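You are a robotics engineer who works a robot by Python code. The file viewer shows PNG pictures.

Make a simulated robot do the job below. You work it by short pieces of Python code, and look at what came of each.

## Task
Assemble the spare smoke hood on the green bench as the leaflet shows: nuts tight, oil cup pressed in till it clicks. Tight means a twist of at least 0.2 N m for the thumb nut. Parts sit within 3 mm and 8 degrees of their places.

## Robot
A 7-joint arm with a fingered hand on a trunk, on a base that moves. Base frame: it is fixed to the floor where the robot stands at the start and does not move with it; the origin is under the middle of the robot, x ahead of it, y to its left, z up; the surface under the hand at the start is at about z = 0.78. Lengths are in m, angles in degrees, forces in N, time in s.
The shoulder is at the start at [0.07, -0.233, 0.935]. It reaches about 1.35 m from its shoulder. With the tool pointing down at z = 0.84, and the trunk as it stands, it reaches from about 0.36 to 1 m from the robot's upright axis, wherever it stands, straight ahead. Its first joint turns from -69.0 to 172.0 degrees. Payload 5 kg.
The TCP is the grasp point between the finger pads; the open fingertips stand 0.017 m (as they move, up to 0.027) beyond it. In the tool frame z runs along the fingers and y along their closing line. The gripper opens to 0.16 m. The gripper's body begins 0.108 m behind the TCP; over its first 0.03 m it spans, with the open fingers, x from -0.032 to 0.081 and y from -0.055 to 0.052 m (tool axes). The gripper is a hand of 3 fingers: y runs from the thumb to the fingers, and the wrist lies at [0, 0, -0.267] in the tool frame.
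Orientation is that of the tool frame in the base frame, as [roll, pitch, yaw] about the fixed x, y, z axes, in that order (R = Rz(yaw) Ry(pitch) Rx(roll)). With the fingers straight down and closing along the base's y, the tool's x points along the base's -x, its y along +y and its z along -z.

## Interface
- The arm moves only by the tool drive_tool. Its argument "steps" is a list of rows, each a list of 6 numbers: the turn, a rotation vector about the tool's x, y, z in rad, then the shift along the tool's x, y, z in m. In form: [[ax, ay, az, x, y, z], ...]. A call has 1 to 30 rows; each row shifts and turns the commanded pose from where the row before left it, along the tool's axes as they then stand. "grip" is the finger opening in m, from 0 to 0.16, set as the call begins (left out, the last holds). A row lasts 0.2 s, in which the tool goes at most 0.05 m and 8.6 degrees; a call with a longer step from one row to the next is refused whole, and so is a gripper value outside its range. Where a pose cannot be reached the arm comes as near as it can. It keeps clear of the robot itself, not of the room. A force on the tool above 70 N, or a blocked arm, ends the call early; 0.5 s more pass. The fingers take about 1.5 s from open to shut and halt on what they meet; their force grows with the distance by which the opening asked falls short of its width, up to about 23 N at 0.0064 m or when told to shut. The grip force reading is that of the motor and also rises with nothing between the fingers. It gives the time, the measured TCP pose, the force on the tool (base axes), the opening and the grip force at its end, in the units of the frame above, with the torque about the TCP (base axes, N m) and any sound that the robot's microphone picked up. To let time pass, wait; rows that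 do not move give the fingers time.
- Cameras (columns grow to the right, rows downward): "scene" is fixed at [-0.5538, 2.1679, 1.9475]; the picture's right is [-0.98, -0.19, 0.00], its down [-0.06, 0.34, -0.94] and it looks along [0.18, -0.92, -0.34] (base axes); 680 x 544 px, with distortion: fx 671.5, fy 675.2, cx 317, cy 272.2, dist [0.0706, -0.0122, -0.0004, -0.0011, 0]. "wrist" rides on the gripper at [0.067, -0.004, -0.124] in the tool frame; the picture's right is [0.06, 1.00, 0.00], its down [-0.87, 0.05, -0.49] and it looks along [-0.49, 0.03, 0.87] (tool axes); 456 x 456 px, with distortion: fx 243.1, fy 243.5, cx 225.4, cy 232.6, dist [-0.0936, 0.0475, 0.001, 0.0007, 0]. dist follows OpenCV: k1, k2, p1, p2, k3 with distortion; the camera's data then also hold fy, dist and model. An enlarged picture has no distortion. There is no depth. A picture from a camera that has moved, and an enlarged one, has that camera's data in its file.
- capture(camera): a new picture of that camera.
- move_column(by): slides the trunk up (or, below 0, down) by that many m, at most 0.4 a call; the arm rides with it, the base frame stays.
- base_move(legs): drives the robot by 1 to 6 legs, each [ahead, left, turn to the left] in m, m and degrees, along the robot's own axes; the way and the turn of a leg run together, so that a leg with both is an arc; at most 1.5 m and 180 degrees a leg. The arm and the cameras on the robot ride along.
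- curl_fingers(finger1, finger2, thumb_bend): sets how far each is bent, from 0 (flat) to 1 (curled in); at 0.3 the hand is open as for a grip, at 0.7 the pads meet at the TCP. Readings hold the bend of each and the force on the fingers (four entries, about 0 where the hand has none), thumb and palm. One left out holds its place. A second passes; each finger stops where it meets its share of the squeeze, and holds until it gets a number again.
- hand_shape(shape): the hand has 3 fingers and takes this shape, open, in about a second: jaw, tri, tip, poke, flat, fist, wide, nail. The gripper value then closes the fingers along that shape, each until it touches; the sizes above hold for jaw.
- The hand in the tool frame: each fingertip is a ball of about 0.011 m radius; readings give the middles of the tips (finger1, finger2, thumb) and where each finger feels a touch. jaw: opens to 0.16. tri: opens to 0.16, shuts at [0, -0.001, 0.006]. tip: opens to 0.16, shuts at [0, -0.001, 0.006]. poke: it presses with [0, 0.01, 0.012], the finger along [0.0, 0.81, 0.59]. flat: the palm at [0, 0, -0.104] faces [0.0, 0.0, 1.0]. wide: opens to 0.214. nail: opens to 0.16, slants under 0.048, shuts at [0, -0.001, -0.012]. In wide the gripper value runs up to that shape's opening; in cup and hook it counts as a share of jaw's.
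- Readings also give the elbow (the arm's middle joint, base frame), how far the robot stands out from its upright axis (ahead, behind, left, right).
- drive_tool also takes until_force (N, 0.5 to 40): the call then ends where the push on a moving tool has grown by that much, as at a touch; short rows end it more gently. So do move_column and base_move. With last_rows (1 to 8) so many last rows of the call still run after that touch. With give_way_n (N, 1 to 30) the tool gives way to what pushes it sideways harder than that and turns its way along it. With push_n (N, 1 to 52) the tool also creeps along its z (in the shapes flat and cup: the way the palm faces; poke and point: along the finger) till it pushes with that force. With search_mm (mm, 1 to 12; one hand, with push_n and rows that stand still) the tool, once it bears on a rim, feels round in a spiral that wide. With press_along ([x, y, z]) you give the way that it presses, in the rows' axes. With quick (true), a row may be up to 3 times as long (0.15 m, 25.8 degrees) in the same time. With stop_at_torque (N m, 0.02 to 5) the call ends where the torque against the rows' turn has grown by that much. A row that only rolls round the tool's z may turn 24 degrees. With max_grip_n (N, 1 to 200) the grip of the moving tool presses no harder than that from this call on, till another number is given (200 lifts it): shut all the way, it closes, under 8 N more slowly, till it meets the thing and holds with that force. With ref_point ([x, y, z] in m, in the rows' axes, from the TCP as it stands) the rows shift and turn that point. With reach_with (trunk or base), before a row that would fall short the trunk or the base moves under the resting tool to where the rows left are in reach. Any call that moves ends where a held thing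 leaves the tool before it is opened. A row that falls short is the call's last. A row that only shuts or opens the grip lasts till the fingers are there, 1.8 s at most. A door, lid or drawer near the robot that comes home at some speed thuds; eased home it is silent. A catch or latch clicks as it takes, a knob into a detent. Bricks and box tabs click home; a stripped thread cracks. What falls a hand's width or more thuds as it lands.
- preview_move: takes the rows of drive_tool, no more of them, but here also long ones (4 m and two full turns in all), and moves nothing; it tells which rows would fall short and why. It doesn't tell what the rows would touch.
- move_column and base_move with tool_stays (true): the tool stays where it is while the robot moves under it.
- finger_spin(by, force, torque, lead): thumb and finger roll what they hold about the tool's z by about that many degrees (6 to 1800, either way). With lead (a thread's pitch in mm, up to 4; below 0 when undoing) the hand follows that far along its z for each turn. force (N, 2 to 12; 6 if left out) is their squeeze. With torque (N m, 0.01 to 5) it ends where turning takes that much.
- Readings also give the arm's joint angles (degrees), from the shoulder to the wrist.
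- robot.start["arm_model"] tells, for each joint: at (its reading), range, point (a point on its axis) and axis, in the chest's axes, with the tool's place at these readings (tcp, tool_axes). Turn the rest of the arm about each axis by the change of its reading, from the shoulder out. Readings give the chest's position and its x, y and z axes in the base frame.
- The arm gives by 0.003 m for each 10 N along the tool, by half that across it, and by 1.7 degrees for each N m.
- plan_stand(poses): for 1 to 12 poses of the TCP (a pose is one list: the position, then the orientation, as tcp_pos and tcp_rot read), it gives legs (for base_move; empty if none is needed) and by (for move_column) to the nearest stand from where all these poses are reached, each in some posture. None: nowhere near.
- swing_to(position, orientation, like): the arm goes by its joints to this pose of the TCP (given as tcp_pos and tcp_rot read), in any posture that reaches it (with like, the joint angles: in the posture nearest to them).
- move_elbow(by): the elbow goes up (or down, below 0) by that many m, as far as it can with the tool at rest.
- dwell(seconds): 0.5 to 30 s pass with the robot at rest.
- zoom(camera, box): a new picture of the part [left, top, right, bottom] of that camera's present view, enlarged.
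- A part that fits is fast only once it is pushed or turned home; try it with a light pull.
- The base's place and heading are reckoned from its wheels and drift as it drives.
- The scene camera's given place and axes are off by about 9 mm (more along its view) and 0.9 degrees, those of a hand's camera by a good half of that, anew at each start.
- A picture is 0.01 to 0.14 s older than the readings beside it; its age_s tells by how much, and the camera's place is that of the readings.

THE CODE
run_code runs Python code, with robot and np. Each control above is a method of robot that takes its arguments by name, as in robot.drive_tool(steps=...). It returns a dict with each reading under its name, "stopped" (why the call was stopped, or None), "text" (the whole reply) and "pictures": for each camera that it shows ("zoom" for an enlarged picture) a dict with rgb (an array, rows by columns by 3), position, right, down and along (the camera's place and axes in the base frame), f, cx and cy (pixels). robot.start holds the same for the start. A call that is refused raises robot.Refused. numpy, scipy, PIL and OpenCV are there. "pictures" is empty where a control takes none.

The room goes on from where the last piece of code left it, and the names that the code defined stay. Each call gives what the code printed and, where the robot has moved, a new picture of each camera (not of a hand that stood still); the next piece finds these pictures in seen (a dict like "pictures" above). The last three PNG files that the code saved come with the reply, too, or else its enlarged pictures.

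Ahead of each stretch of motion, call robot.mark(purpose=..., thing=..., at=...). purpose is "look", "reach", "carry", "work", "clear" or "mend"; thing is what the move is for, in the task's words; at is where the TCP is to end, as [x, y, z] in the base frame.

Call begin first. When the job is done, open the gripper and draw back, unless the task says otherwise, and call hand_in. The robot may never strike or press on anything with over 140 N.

Request:
begin()

```text
The code runs in /workdir/runs/start0.
time_s: 0.0
tcp_pos: [0.6944, 0.0105, 1.1549]
tcp_rot: [179.9, -0.1, 180.0]
wrist_force: [-0.4, -0.4, -0.3]
wrist_torque: [-0.03, 0.02, 0.0]
grip_width: 0.1598
finger_force: 0.1
shape: jaw
bend: [0.3, 0.3, 0.3]
finger forces: [0.0, 0.1, 0.0, 0.0, 0.0, 0.0]
fingertips: [[0.0149, 0.0898, 0.0071], [-0.0149, 0.09, 0.0069], [-0.0003, -0.0922, 0.0055]]
joint angles: [155.8, 3.7, -129.8, 78.9, -83.7, 69.1, 53.6]
elbow: [0.3215, -0.2418, 1.4378]
trunk travel left (down, up): [-0.325, 0.615]
robot x, y, heading: [0.0011, 0.0007, 0.2]
stands out: [0.756, 0.28, 0.28, 0.337]
chest position: [0.0038, -0.002, 0.9343]
chest axes: [[1.0, 0.0, -0.0036], [0.0, 1.0, 0.0017], [0.0036, -0.0017, 1.0]]
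at 0 s; pictures: scene, wrist
```

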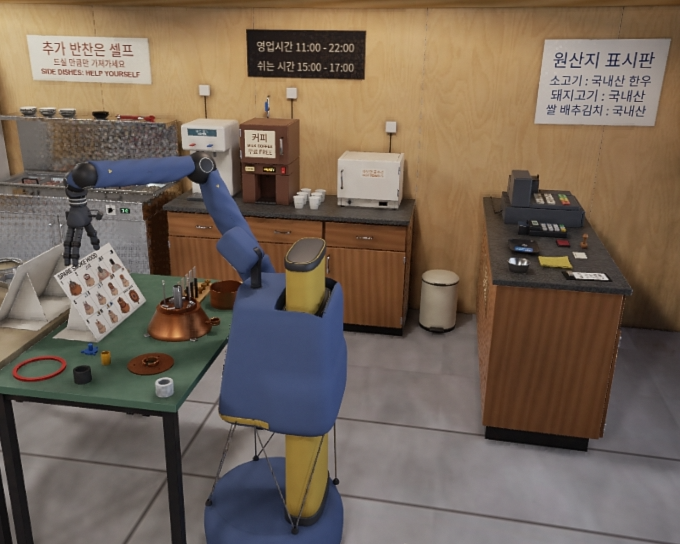

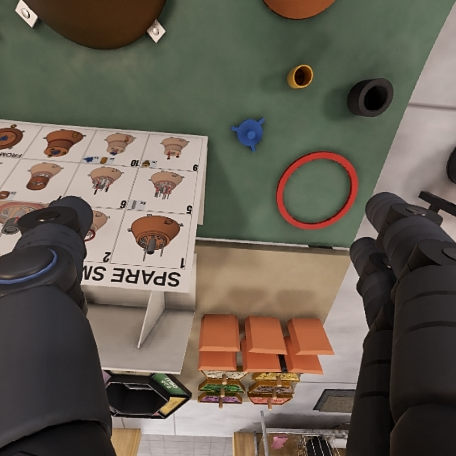

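```python
from PIL import Image
import json
print({k:v for k,v in robot.start.items() if k not in('pictures','text')})
def save(p,name):
    Image.fromarray(p['rgb']).save(name)
r=robot.zoom(camera='scene',box=[45,235,155,345]); save(r['pictures']['zoom'],'z1.png')
print({k:v for k,v in r['pictures']['zoom'].items() if k!='rgb'}, r['pictures']['zoom']['rgb'].shape)
r=robot.zoom(camera='scene',box=[135,255,245,355]); save(r['pictures']['zoom'],'z2.png')
r=robot.zoom(camera='scene',box=[5,320,185,410]); save(r['pictures']['zoom'],'z3.png')
```

```text
{'stopped': None, 'time_s': 0.0, 'tcp_pos': [0.6944, 0.0105, 1.1549], 'tcp_rot': [179.9, -0.1, 180.0], 'wrist_force': [-0.4, -0.4, -0.3], 'wrist_torque': [-0.03, 0.02, 0.0], 'grip_width': 0.1598, 'finger_force': 0.1, 'shape': 'jaw', 'bend': [0.3, 0.3, 0.3], 'finger forces': [0.0, 0.1, 0.0, 0.0, 0.0, 0.0], 'fingertips': [[0.0149, 0.0898, 0.0071], [-0.0149, 0.09, 0.0069], [-0.0003, -0.0922, 0.0055]], 'joint angles': [155.8, 3.7, -129.8, 78.9, -83.7, 69.1, 53.6], 'elbow': [0.3215, -0.2418, 1.4378], 'trunk travel left (down, up)': [-0.325, 0.615], 'robot x, y, heading': [0.0011, 0.0007, 0.2], 'stands out': [0.756, 0.28, 0.28, 0.337], 'chest position': [0.0038, -0.002, 0.9343], 'chest axes': [[1.0, 0.0, -0.0036], [0.0, 1.0, 0.0017], [0.0036, -0.0017, 1.0]], 'arm_model': {'at': [155.82, 3.71, -129.85, 78.91, -83.71, 69.1, 53.62], 'range': [[-66.0, 170.0], [-23.0, 147.0], [-147.0, 147.0], [2.0, 144.0], [-84.0, 84.0], [-115.0, 115.0], [-172.0, 172.0]], 'point': [[0.0667, -0.1437, 0.001], [0.0667, -0.2316, 0.0012], [0.135, -0.2423, 0.1548], [0.3172, -0.2383, 0.5051], [0.6131, 0.0675, 0.5248], [0.6841, 0.0152, 0.4917], [0.6844, 0.015, 0.4367]], 'axis': [[0.0, -1.0, 0.0017], [0.9137, -0.0007, -0.4064], [0.4056, -0.0632, 0.9119], [-0.6846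, 0.64, 0.3489], [0.2815, -0.2093, 0.9364], [0.5933, 0.805, 0.0016], [0.0061, -0.0025, -1.0]], 'slides': [False, False, False, False, False, False, False], 'tcp': [0.6857, 0.0145, 0.225], 'tool_axes': [[-1.0, 0.0002, -0.0061], [0.0002, 1.0, -0.0025], [0.0061, -0.0025, -1.0]]}}
{'position': array([-0.5538,  2.1679,  1.9475]), 'right': array([-0.9822, -0.1878,  0.    ]), 'down': array([-0.0647,  0.3385, -0.9387]), 'along': array([ 0.1763, -0.922 , -0.3447]), 'f': 3365.3, 'cx': 1416.9, 'cy': 184.3, 'age_s': 0.026} (545, 680, 3)
at 0 s; pictures: z1.png, z2.png, z3.png
```

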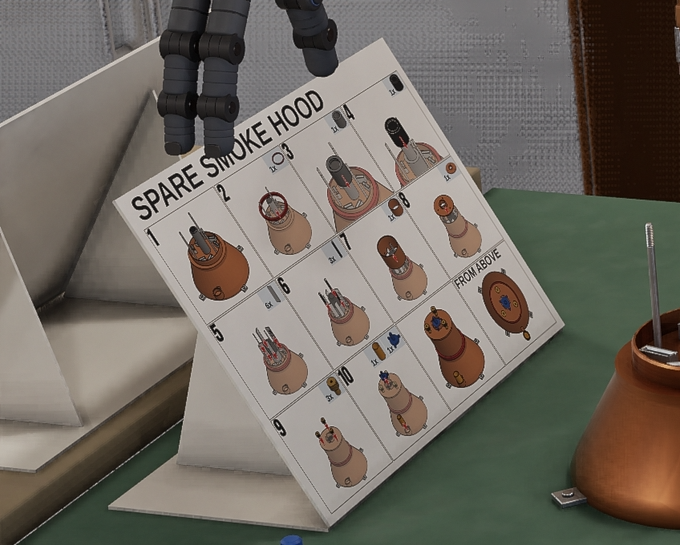

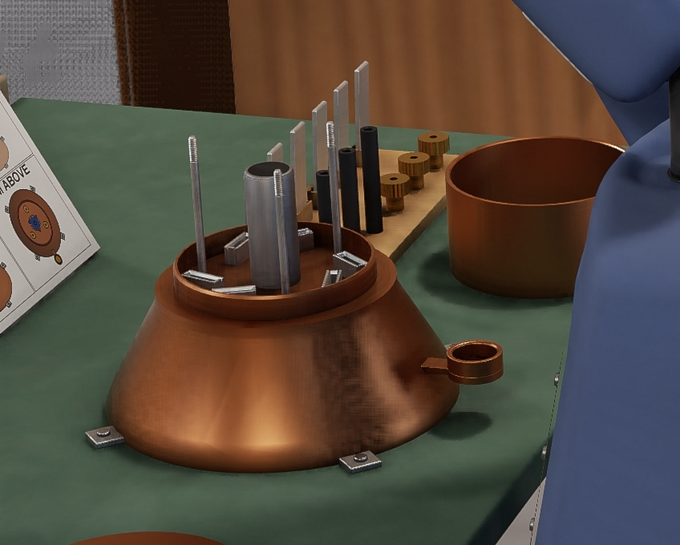

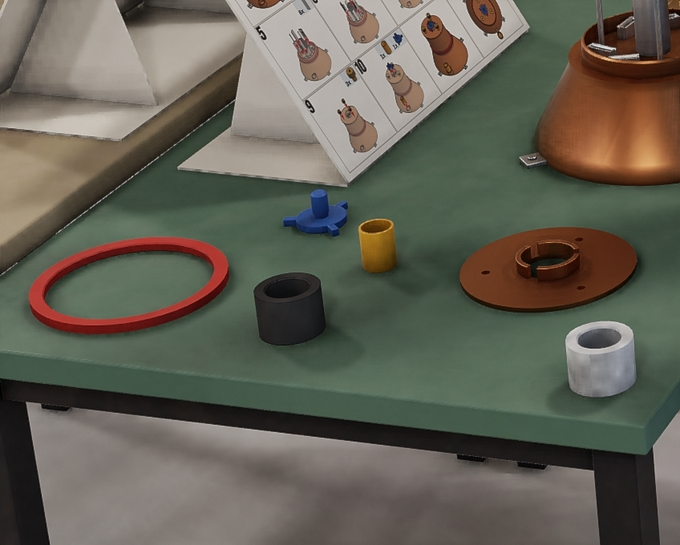

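```python
def zoom(cam,box,name,rot=0):
    r=robot.zoom(camera=cam,box=box); p=r['pictures']['zoom']
    im=Image.fromarray(p['rgb'])
    if rot: im=im.rotate(rot)
    im.save(name); return p
zoom('wrist',[100,190,210,300],'z1.png',180)
zoom('wrist',[100,125,210,235],'z2.png',180)
zoom('wrist',[0,115,110,225],'z3.png',180)
```

```text
at 0 s; pictures: z1.png, z2.png, z3.png
```

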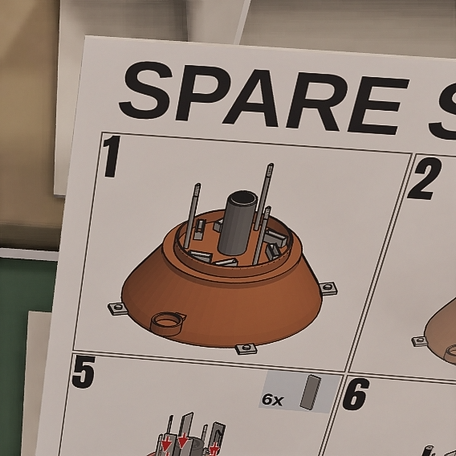

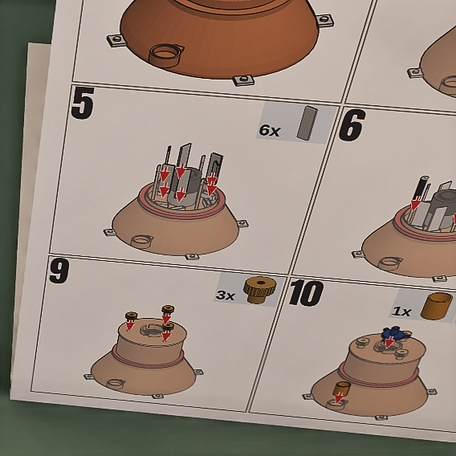

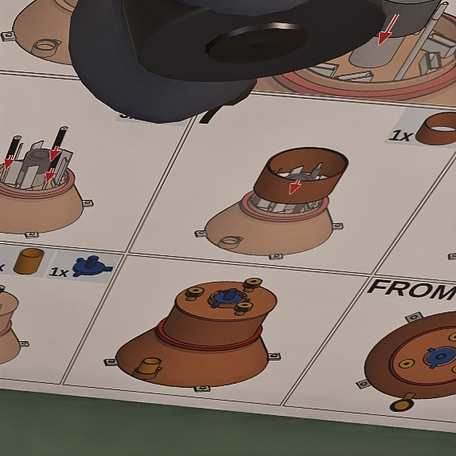

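```python
zoom('scene',[62,252,112,292],'z1.png')
zoom('scene',[92,243,142,283],'z2.png')
zoom('scene',[88,275,148,323],'z3.png')
```

```text
at 0 s; pictures: z1.png, z2.png, z3.png
```

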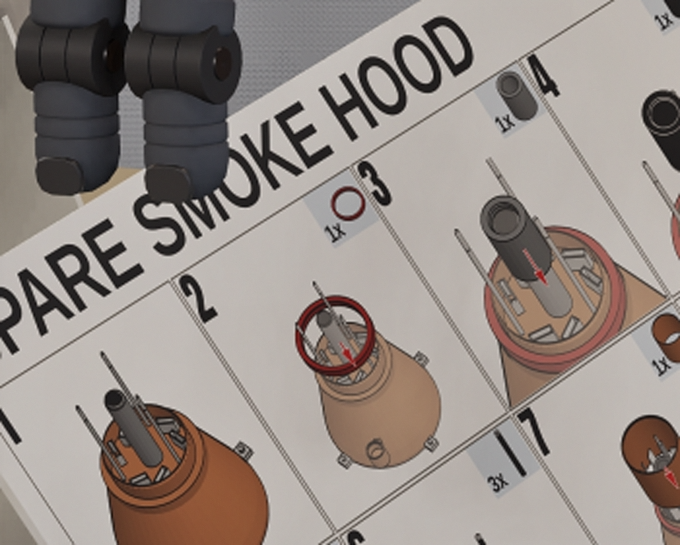

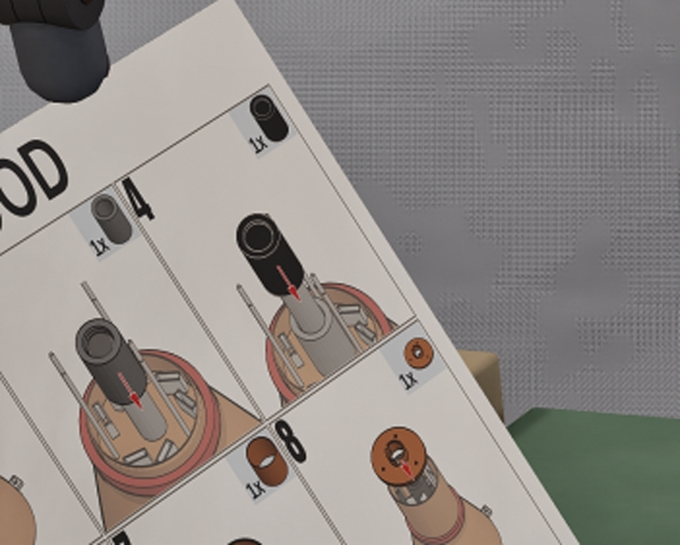

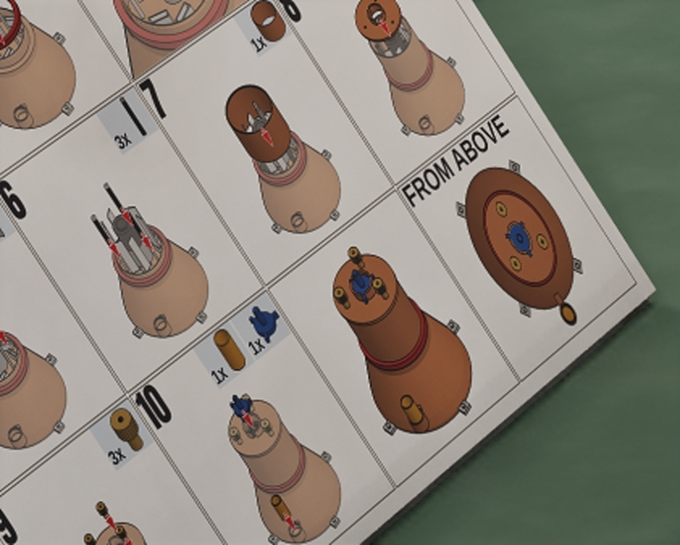

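```python
import time, cv2, os
from scipy.spatial.transform import Rotation as Rot
print({k:v for k,v in robot.start['pictures']['wrist'].items() if k!='rgb'})
print({k:v for k,v in robot.start['pictures']['scene'].items() if k!='rgb'})
def ray(p,u,v):
    if 'dist' in p:
        K=np.array([[p['f'],0,p['cx']],[0,p.get('fy',p['f']),p['cy']],[0,0,1.]])
        x,y=cv2.undistortPoints(np.array([[[u,v]]],float),K,np.array(p['dist'],float))[0,0]
    else:
        x=(u-p['cx'])/p['f']; y=(v-p['cy'])/p.get('fy',p['f'])
    d=np.array(p['right'])*x+np.array(p['down'])*y+np.array(p['along'])
    return np.array(p['position']),d/np.linalg.norm(d)
def onz(p,u,v,z):
    o,d=ray(p,u,v); return o+d*(z-o[2])/d[2]
def proj(p,X):
    X=np.atleast_2d(X)-np.array(p['position'])
    c=np.stack([X@np.array(p['right']),X@np.array(p['down']),X@np.array(p['along'])],1)
    x=c[:,0]/c[:,2]; y=c[:,1]/c[:,2]
    if 'dist' in p:
        k1,k2,p1,p2,k3=p['dist']; r2=x*x+y*y; k=1+k1*r2+k2*r2**2+k3*r2**3
        x,y=x*k+2*p1*x*y+p2*(r2+2*x*x), y*k+p1*(r2+2*y*y)+2*p2*x*y
    return np.stack([p['f']*x+p['cx'],p.get('fy',p['f'])*y+p['cy']],1)
S3=zoom('scene',[5,320,185,410],'z3.png')
S2=zoom('scene',[135,255,245,355],'z2.png')
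for n,(u,v,z) in dict(ring=(129,279,.786),black=(289,288,.82),grey=(600,336,.82),cup=(377,227,.81),cap=(319,195,.81),lid=(548,268,.783)).items():
    print(n,onz(S3,u,v,z).round(3))
for n,(u,v,z) in dict(foot1=(104,436,.785),foot2=(360,461,.785),shell=(545,175,.85),nut=(413,160,.81),post=(270,170,.95)).items():
    print(n,onz(S2,u,v,z).round(3))
W0=robot.start['pictures']['wrist']
for n,(u,v,z) in dict(ring=(317,190,.786),black=(375,97,.82),cup=(303,75,.81),cap=(251,135,.81),foot1=(157,32,.785),foot0=(26,15,.785)).items():
    print(n,onz(W0,u,v,z).round(3))
zoom('wrist',[215,50,405,240],'z1.png')
zoom('scene',[165,262,225,312],'z2.png')
zoom('wrist',[0,0,180,180],'z3.png')
```

```text
{'position': array([0.627 , 0.006 , 1.2797]), 'right': array([-6.32e-02,  9.98e-01, -1.00e-04]), 'down': array([0.869 , 0.0551, 0.4916]), 'along': array([ 0.4906,  0.0309, -0.8708]), 'f': 243.1, 'cx': 225.4, 'cy': 232.6, 'fy': 243.5, 'dist': array([-0.0936,  0.0475,  0.001 ,  0.0007,  0.    ]), 'model': 'radial', 'age_s': 0.033}
{'position': array([-0.5538,  2.1679,  1.9475]), 'right': array([-0.9822, -0.1878,  0.    ]), 'down': array([-0.0647,  0.3385, -0.9387]), 'along': array([ 0.1763, -0.922 , -0.3447]), 'f': 671.5, 'cx': 317.0, 'cy': 272.2, 'fy': 675.2, 'dist': array([ 0.0706, -0.0122, -0.0004, -0.0011,  0.    ]), 'model': 'radial', 'age_s': 0.026}
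ring [0.834 0.215 0.786]
black [0.641 0.261 0.82 ]
grey [0.329 0.291 0.82 ]
cup [0.631 0.115 0.81 ]
cap [0.72  0.062 0.81 ]
lid [0.458 0.115 0.783]
foot1 [ 0.571 -0.102  0.785]
foot2 [ 0.373 -0.098  0.785]
shell [ 0.362 -0.504  0.85 ]
nut [ 0.517 -0.614  0.81 ]
post [ 0.483 -0.232  0.95 ]
ring [0.788 0.213 0.786]
black [0.604 0.26  0.82 ]
cup [0.582 0.133 0.81 ]
cap [0.684 0.056 0.81 ]
foot1 [ 0.534 -0.113  0.785]
foot0 [ 0.53  -0.318  0.785]
at 0 s; pictures: z1.png, z2.png, z3.png
```

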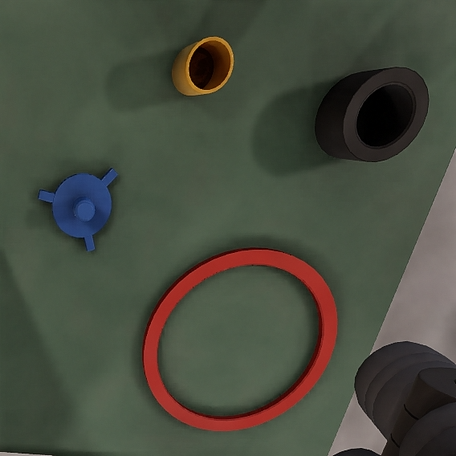

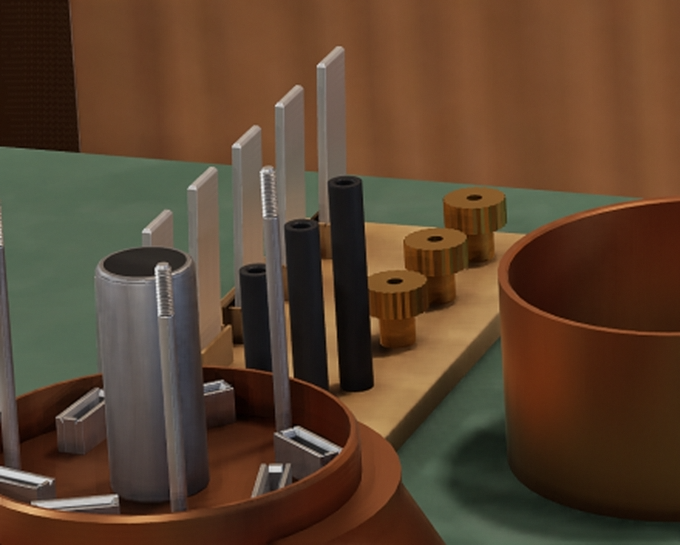

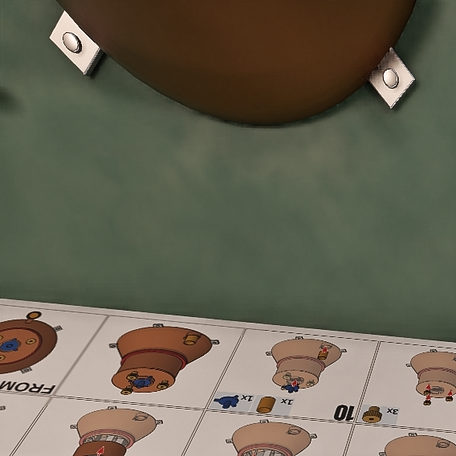

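```python
from scipy.optimize import least_squares
from scipy.ndimage import map_coordinates, gaussian_filter
from PIL import ImageDraw
def circ(c,r,n=120,a0=0,a1=360):
    a=np.radians(np.linspace(a0,a1,n,endpoint=(a1-a0)<360))
    return np.array(c)+r*np.stack([np.cos(a),np.sin(a),0*a],1)
def overlay(p,sets,name,scale=2,crop=None,gamma=1.0):
    rgb=p['rgb']
    if gamma!=1: rgb=(255*(rgb/255.)**gamma).astype(np.uint8)
    im=Image.fromarray(rgb).resize((int(rgb.shape[1]*scale),int(rgb.shape[0]*scale)),Image.BICUBIC); d=ImageDraw.Draw(im)
    cols=['lime','cyan','yellow','magenta','red','white','orange']
    for i,X in enumerate(sets):
        X=np.atleast_2d(X)
        uv=proj(p,X) if X.shape[1]==3 else X
        for u,v in uv:
            u=(u+.5)*scale-.5; v=(v+.5)*scale-.5
            s=3 if len(uv)<10 else 0.7
            if len(uv)<10:
                d.line([u-5,v,u+5,v],fill=cols[i%7]); d.line([u,v-5,u,v+5],fill=cols[i%7])
            else: d.ellipse([u-s,v-s,u+s,v+s],fill=cols[i%7])
    if crop: im=im.crop([int(c*scale) for c in crop])
    im.save(name)
Wr=zoom('wrist',[265,138,370,243],'z1.png')
rgb=Wr['rgb'].astype(float)
m=((rgb[...,0]>rgb[...,1]*1.6)&(rgb[...,0]>50)).astype(np.uint8)
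cs,_=cv2.findContours(m,cv2.RETR_CCOMP,cv2.CHAIN_APPROX_NONE)
cs=sorted(cs,key=len)[::-1][:2]
def fitc(P):
    A=np.c_[2*P[:,:2],np.ones(len(P))]; s=np.linalg.lstsq(A,(P[:,:2]**2).sum(1),rcond=None)[0]
    r=np.sqrt(s[2]+s[0]**2+s[1]**2); return s[:2],r,np.std(np.linalg.norm(P[:,:2]-s[:2],axis=1))
for c in cs:
    P=np.array([onz(Wr,u,v,.784) for u,v in c[:,0]]); print(fitc(P))
Sr=zoom('scene',[5,340,75,396],'z2.png')
Sh=zoom('scene',[55,215,115,275],'z3.png')
R0=Rot.from_euler('xyz',robot.start['tcp_rot'],degrees=True).as_matrix()
tips=np.array(robot.start['fingertips'])@R0.T+robot.start['tcp_pos']
overlay(Sh,[tips],'z3.png',scale=1.5)
print(robot.preview_move(steps=[[0,0,0.1,-0.09,0.2,0.2]])['text'])
```

```text
(array([0.79534944, 0.21552811]), np.float64(0.08923099607869966), np.float64(0.0004852455531101936))
(array([0.79442634, 0.21439499]), np.float64(0.07376297590012326), np.float64(0.0005896192592779656))
every row is in reach
fingertips at the last pose, as now bent (base frame): [[0.777, 0.303, 0.948], [0.807, 0.3, 0.948], [0.774, 0.12, 0.95]]
at 0 s; pictures: scene, wrist, z1.png, z2.png, z3.png
```

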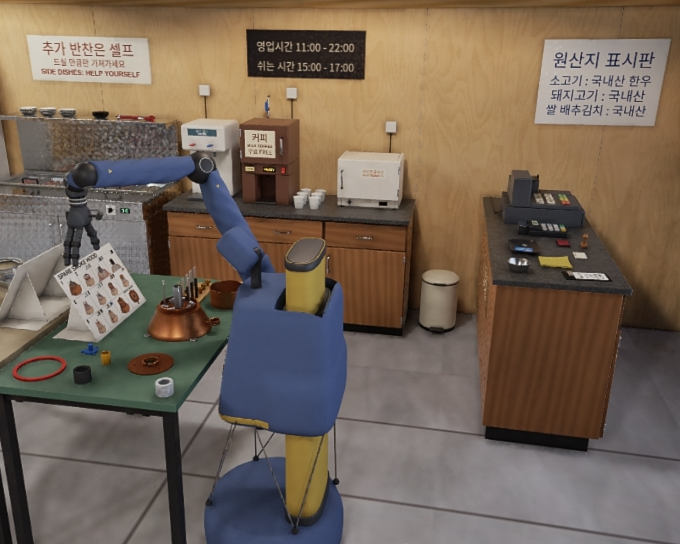

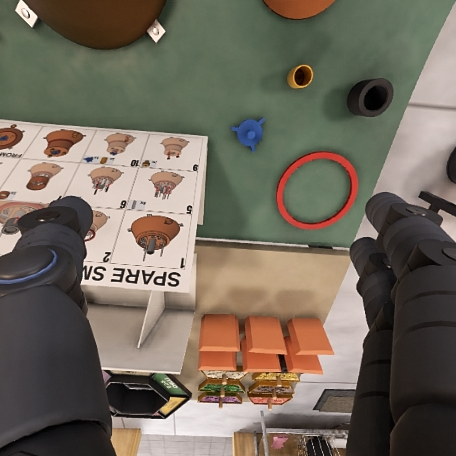

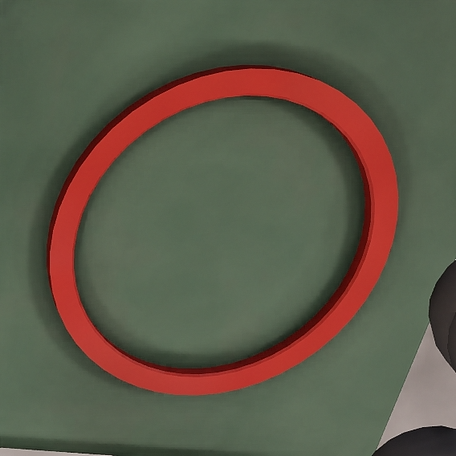

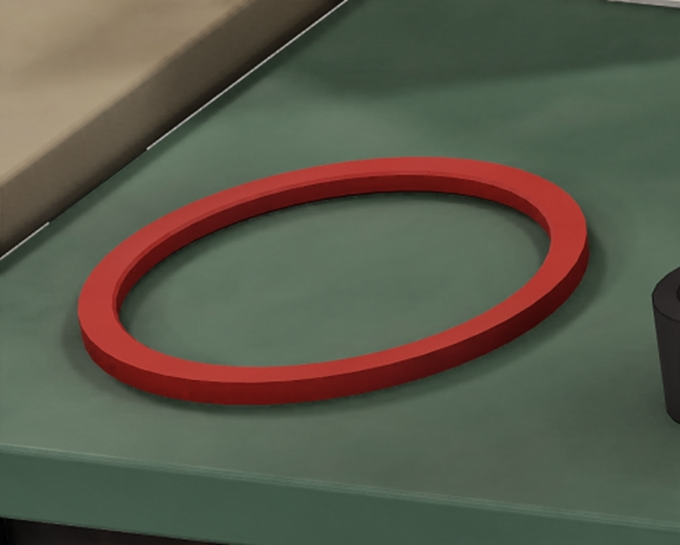

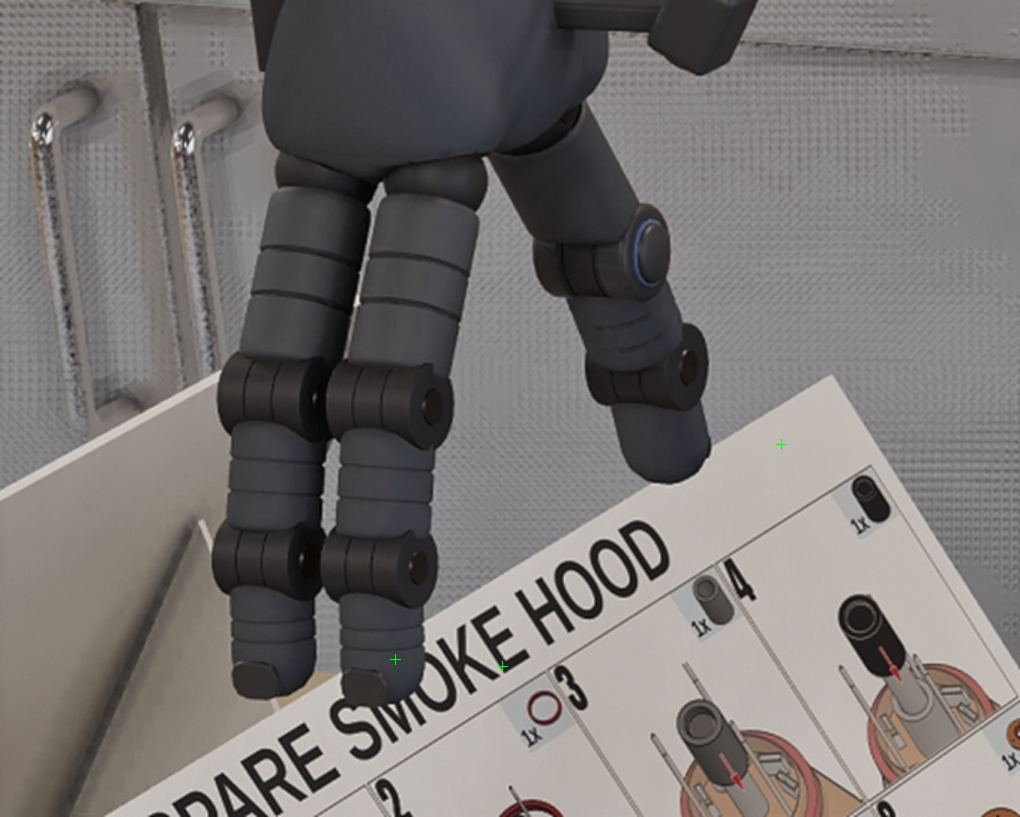

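```python
def big(cam,box,name,scale=2,gamma=0.8):
    p=zoom(cam,box,name); overlay(p,[],name,scale=scale,gamma=gamma); return p
Wa=big('wrist',[225,55,325,155],'z1.png')
Sa=big('scene',[65,335,135,391],'z2.png',1.5)
Sb=big('scene',[140,262,228,345],'z3.png',1.5)
```

```text
at 0 s; pictures: z1.png, z2.png, z3.png
```

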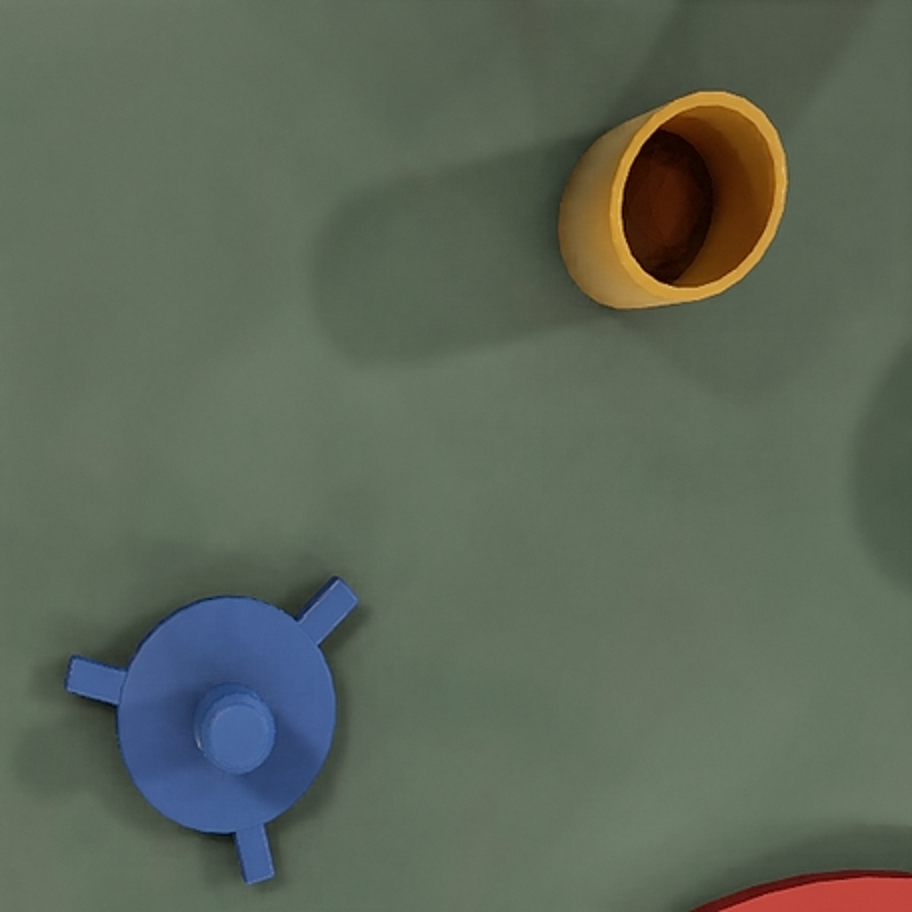

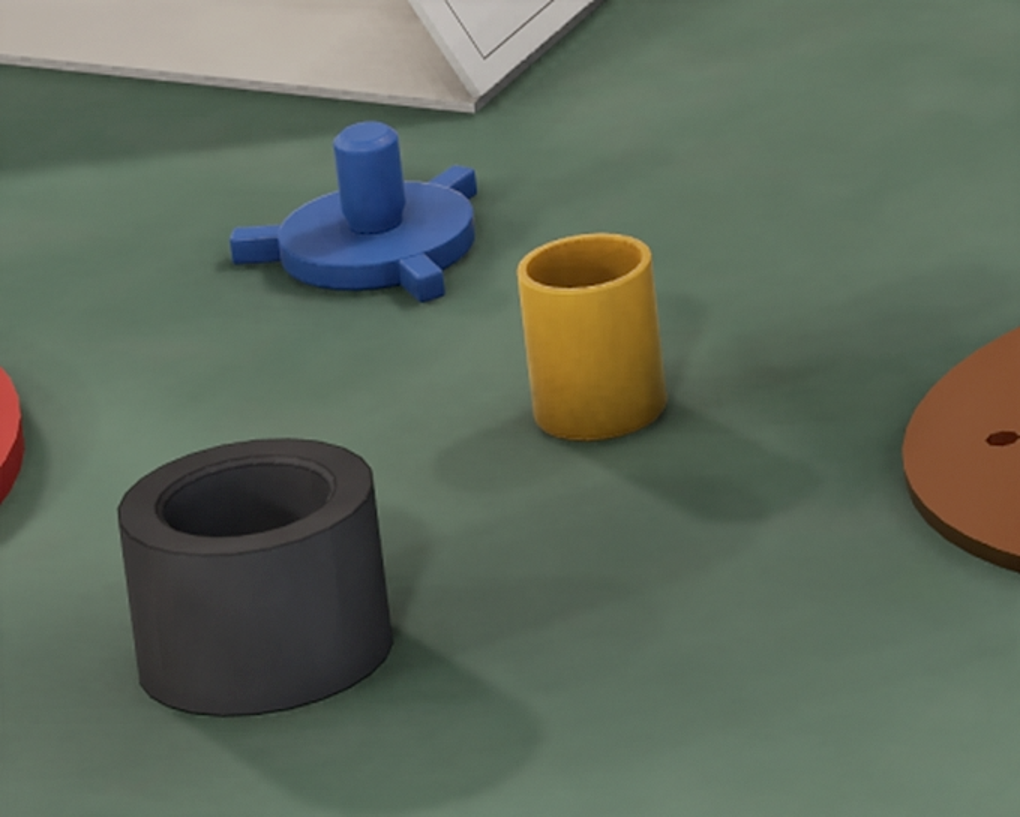

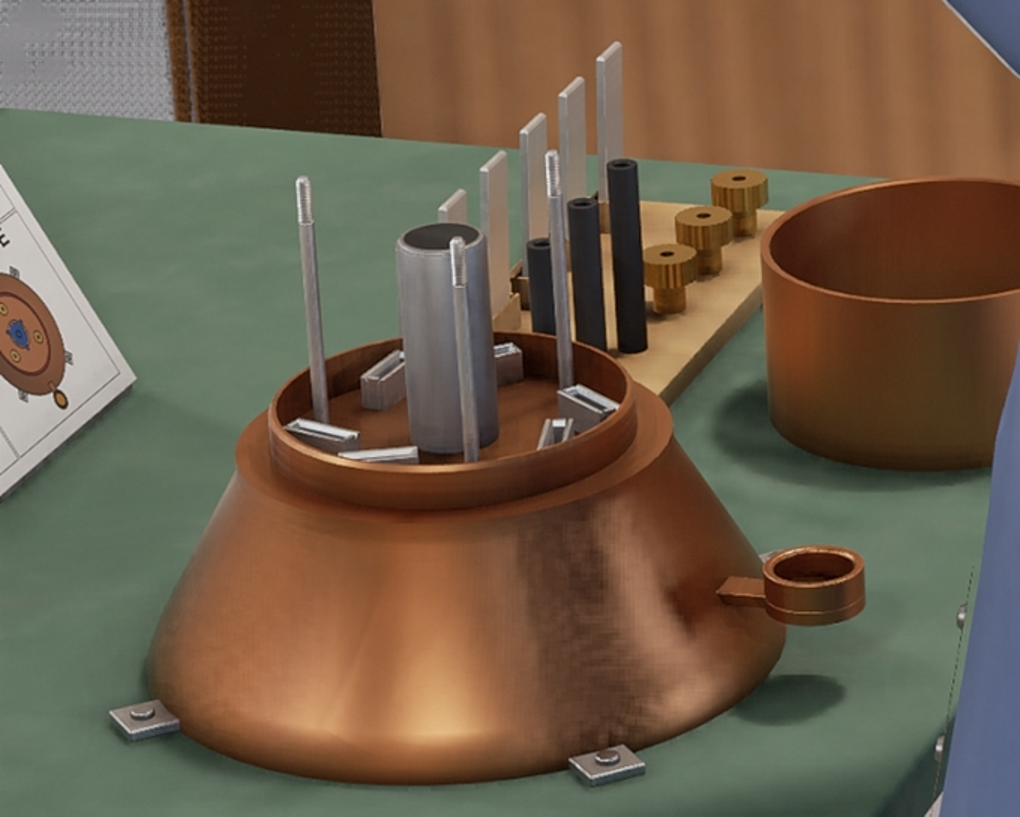

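```python
CAL={'scene':np.zeros(6),'wrist':np.zeros(6)}
def kind(p): return 'scene' if np.linalg.norm(np.array(p['position'])-[-0.5538,2.1679,1.9475])<0.01 else 'wrist'
def cor(p,cal=None):
    c=CAL[kind(p)] if cal is None else cal
    R=np.stack([p['right'],p['down'],p['along']],1)
    U,_,Vt=np.linalg.svd(R); R=U@Vt
    q=dict(p); q['position']=np.array(p['position'])+R@c[3:]
    R=R@Rot.from_rotvec(c[:3]).as_matrix()
    q['right'],q['down'],q['along']=R.T
    return q
def Z(cam,box): return robot.zoom(camera=cam,box=box)['pictures']['zoom']
def px(u,v,s): return ((u+.5)/s-.5,(v+.5)/s-.5)
Wf=Z('wrist',[0,0,180,180]); Wb=Z('wrist',[215,50,405,240]); Wl1=Z('wrist',[100,125,210,235]); Wl2=Z('wrist',[100,190,210,300]); Sl=Z('scene',[45,235,155,345])
obs=[('cap',Wa,px(238,735,2)),('cap',Sa,px(366,134,1.5)),('cup',Wa,px(698,197,2)),('cup',Sa,px(585,263,1.5)),
('foot1',Wf,(391,78)),('foot1',Sb,px(143,712,1.5)),('black',Wb,(385,113)),('black',Sa,px(246,496,1.5)),
('l1',Wl1,(455-31,455-392)),('l1',Sa,px(485,58,1.5)),('l2',Wl2,(455-85,455-36)),('l2',Sl,(112,202))]
names=sorted(set(o[0] for o in obs))
def tri(os_):
    A=np.zeros((3,3)); b=np.zeros(3)
    for p,uv in os_:
        o,d=ray(p,*uv); M=np.eye(3)-np.outer(d,d); A+=M; b+=M@o
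    return np.linalg.solve(A,b)
X0=np.array([tri([(o[1],o[2]) for o in obs if o[0]==n]) for n in names])
tipuv=np.array([px(382,668,1.5),px(273,662,1.5),px(664,445,1.5)])
def res(x):
    cal={'scene':x[:6],'wrist':x[6:12]}; X=x[12:].reshape(-1,3); r=[]
    for n,p,uv in obs: r+=list((proj(cor(p,cal[kind(p)]),X[names.index(n)])[0]-uv)/1.0)
    r+=list(((proj(cor(Sh,x[:6]),tips)-tipuv)/3).ravel())
    r+=list(x[:3]/0.01)+list(x[3:6]/0.007)+list(x[6:9]/0.006)+list(x[9:12]/0.003)
    return np.array(r)
s=least_squares(res,np.r_[np.zeros(12),X0.ravel()],x_scale=1e-3)
print(s.fun.round(1)); print(s.x[:12].round(4))
for n,X in zip(names,s.x[12:].reshape(-1,3)): print(n,X.round(4))
CAL['scene']=s.x[:6].copy(); CAL['wrist']=s.x[6:12].copy()
q=cor(Sb)
zf=s.x[12:].reshape(-1,3)[names.index('foot1')][2]
f1=onz(q,*px(143,712,1.5),zf); f2=onz(q,*px(608,757,1.5),zf); f0=onz(cor(Wf),72,43,zf); print(f0,f1,f2)
C=(f0+f2)/2; print('centre',C)
def atdist(q,uv,xy):
    o,d=ray(q,*uv); t=((np.array(xy[:2])-o[:2])@d[:2])/(d[:2]@d[:2]); return o+t*d
for n,uv in dict(posttop=(442,238),postbot=(453,437),neck=(452,401),shoulder=(454,438)).items(): print(n,atdist(q,px(*uv,1.5),C))
```

```text
[-0.3 -0.6 -0.6 -0.  -0.2 -0.4 -0.5  0.   0.   0.   0.1 -0.   0.4  0.9
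  0.5  0.1  0.4  0.9  0.8  0.  -0.  -0.2 -0.3 -0.3 -0.3  0.2  0.1 -0.3
  0.2  0.6  0.3  1.1 -0.7  0.1  0.1 -0.  -0.4  0.8  0.3  0.2 -0.4  0.7]
[ 0.003   0.0114 -0.007   0.001   0.0006 -0.0001 -0.0023  0.0046  0.0019
  0.0007 -0.0011  0.0021]
black [0.6059 0.2605 0.8264]
cap [0.6832 0.0586 0.817 ]
cup [0.5856 0.1309 0.8257]
foot1 [ 0.5362 -0.1088  0.7923]
l1 [ 0.6976 -0.03    0.7955]
l2 [ 0.8488 -0.0249  1.046 ]
[ 0.53203446 -0.30705113  0.79232081] [ 0.53617103 -0.10875049  0.79232081] [ 0.33925832 -0.10662541  0.79232081]
centre [ 0.43564639 -0.20683827  0.79232081]
posttop [ 0.43657044 -0.20645245  0.9676344 ]
postbot [ 0.43727015 -0.20615974  0.88047867]
neck [ 0.43677851 -0.20636546  0.89635617]
shoulder [ 0.43692571 -0.20630389  0.88000561]
at 0 s; pictures: 026_zoom.png, 027_zoom.png, 028_zoom.png
```

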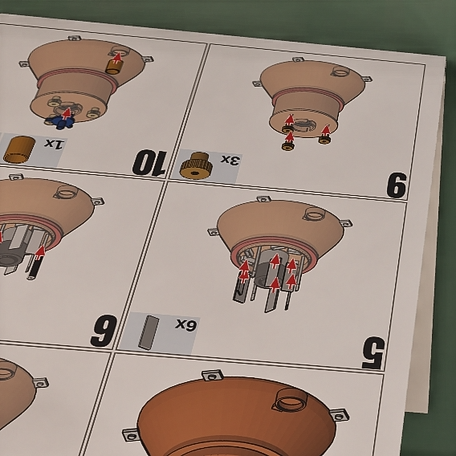

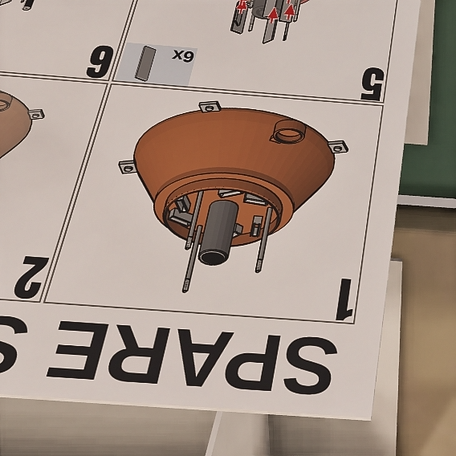

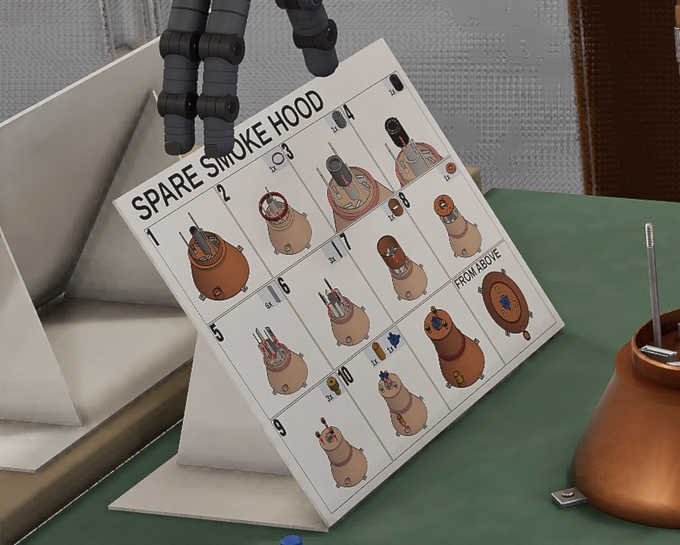

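```python
q=cor(Sb)
uvs=np.array([px(303,180,1.5),px(457,240,1.5),px(551,154,1.5)])
def f(x):
    a=x[2]+np.radians([0,120,240]); P=np.stack([x[3]+x[0]*np.cos(a),x[4]+x[0]*np.sin(a),np.full(3,x[1])],1)
    return np.r_[(proj(q,P)-uvs).ravel(),(x[3]-.4365)*1000,(x[4]+.2065)*1000]
s=least_squares(f,[.055,.99,0,.4365,-.2065],x_scale=1e-3); print(s.x,np.degrees(s.x[2]),s.fun.round(1))
C=np.array([.4365,-.2065])
overlay(q,[circ([*C,.880],.088),circ([*C,.8965],.074),circ([*C,.9676],.0175),circ([*C,.785],.13)],'z1.png',1.5,gamma=.8)
Sc=Z('scene',[120,345,190,402]); overlay(Sc,[],'z2.png',1.5,gamma=.8)
Sd=Z('scene',[185,268,255,324]); overlay(Sd,[],'z3.png',1.5,gamma=.8)
```

```text
[ 0.05763415  0.98807371 -0.01600536  0.43711122 -0.20624464] -0.9170393206860373 [ 0.1 -0.3  0.2  0.1  0.1  0.1  0.6  0.3]
at 0 s; pictures: z1.png, z2.png, z3.png
```

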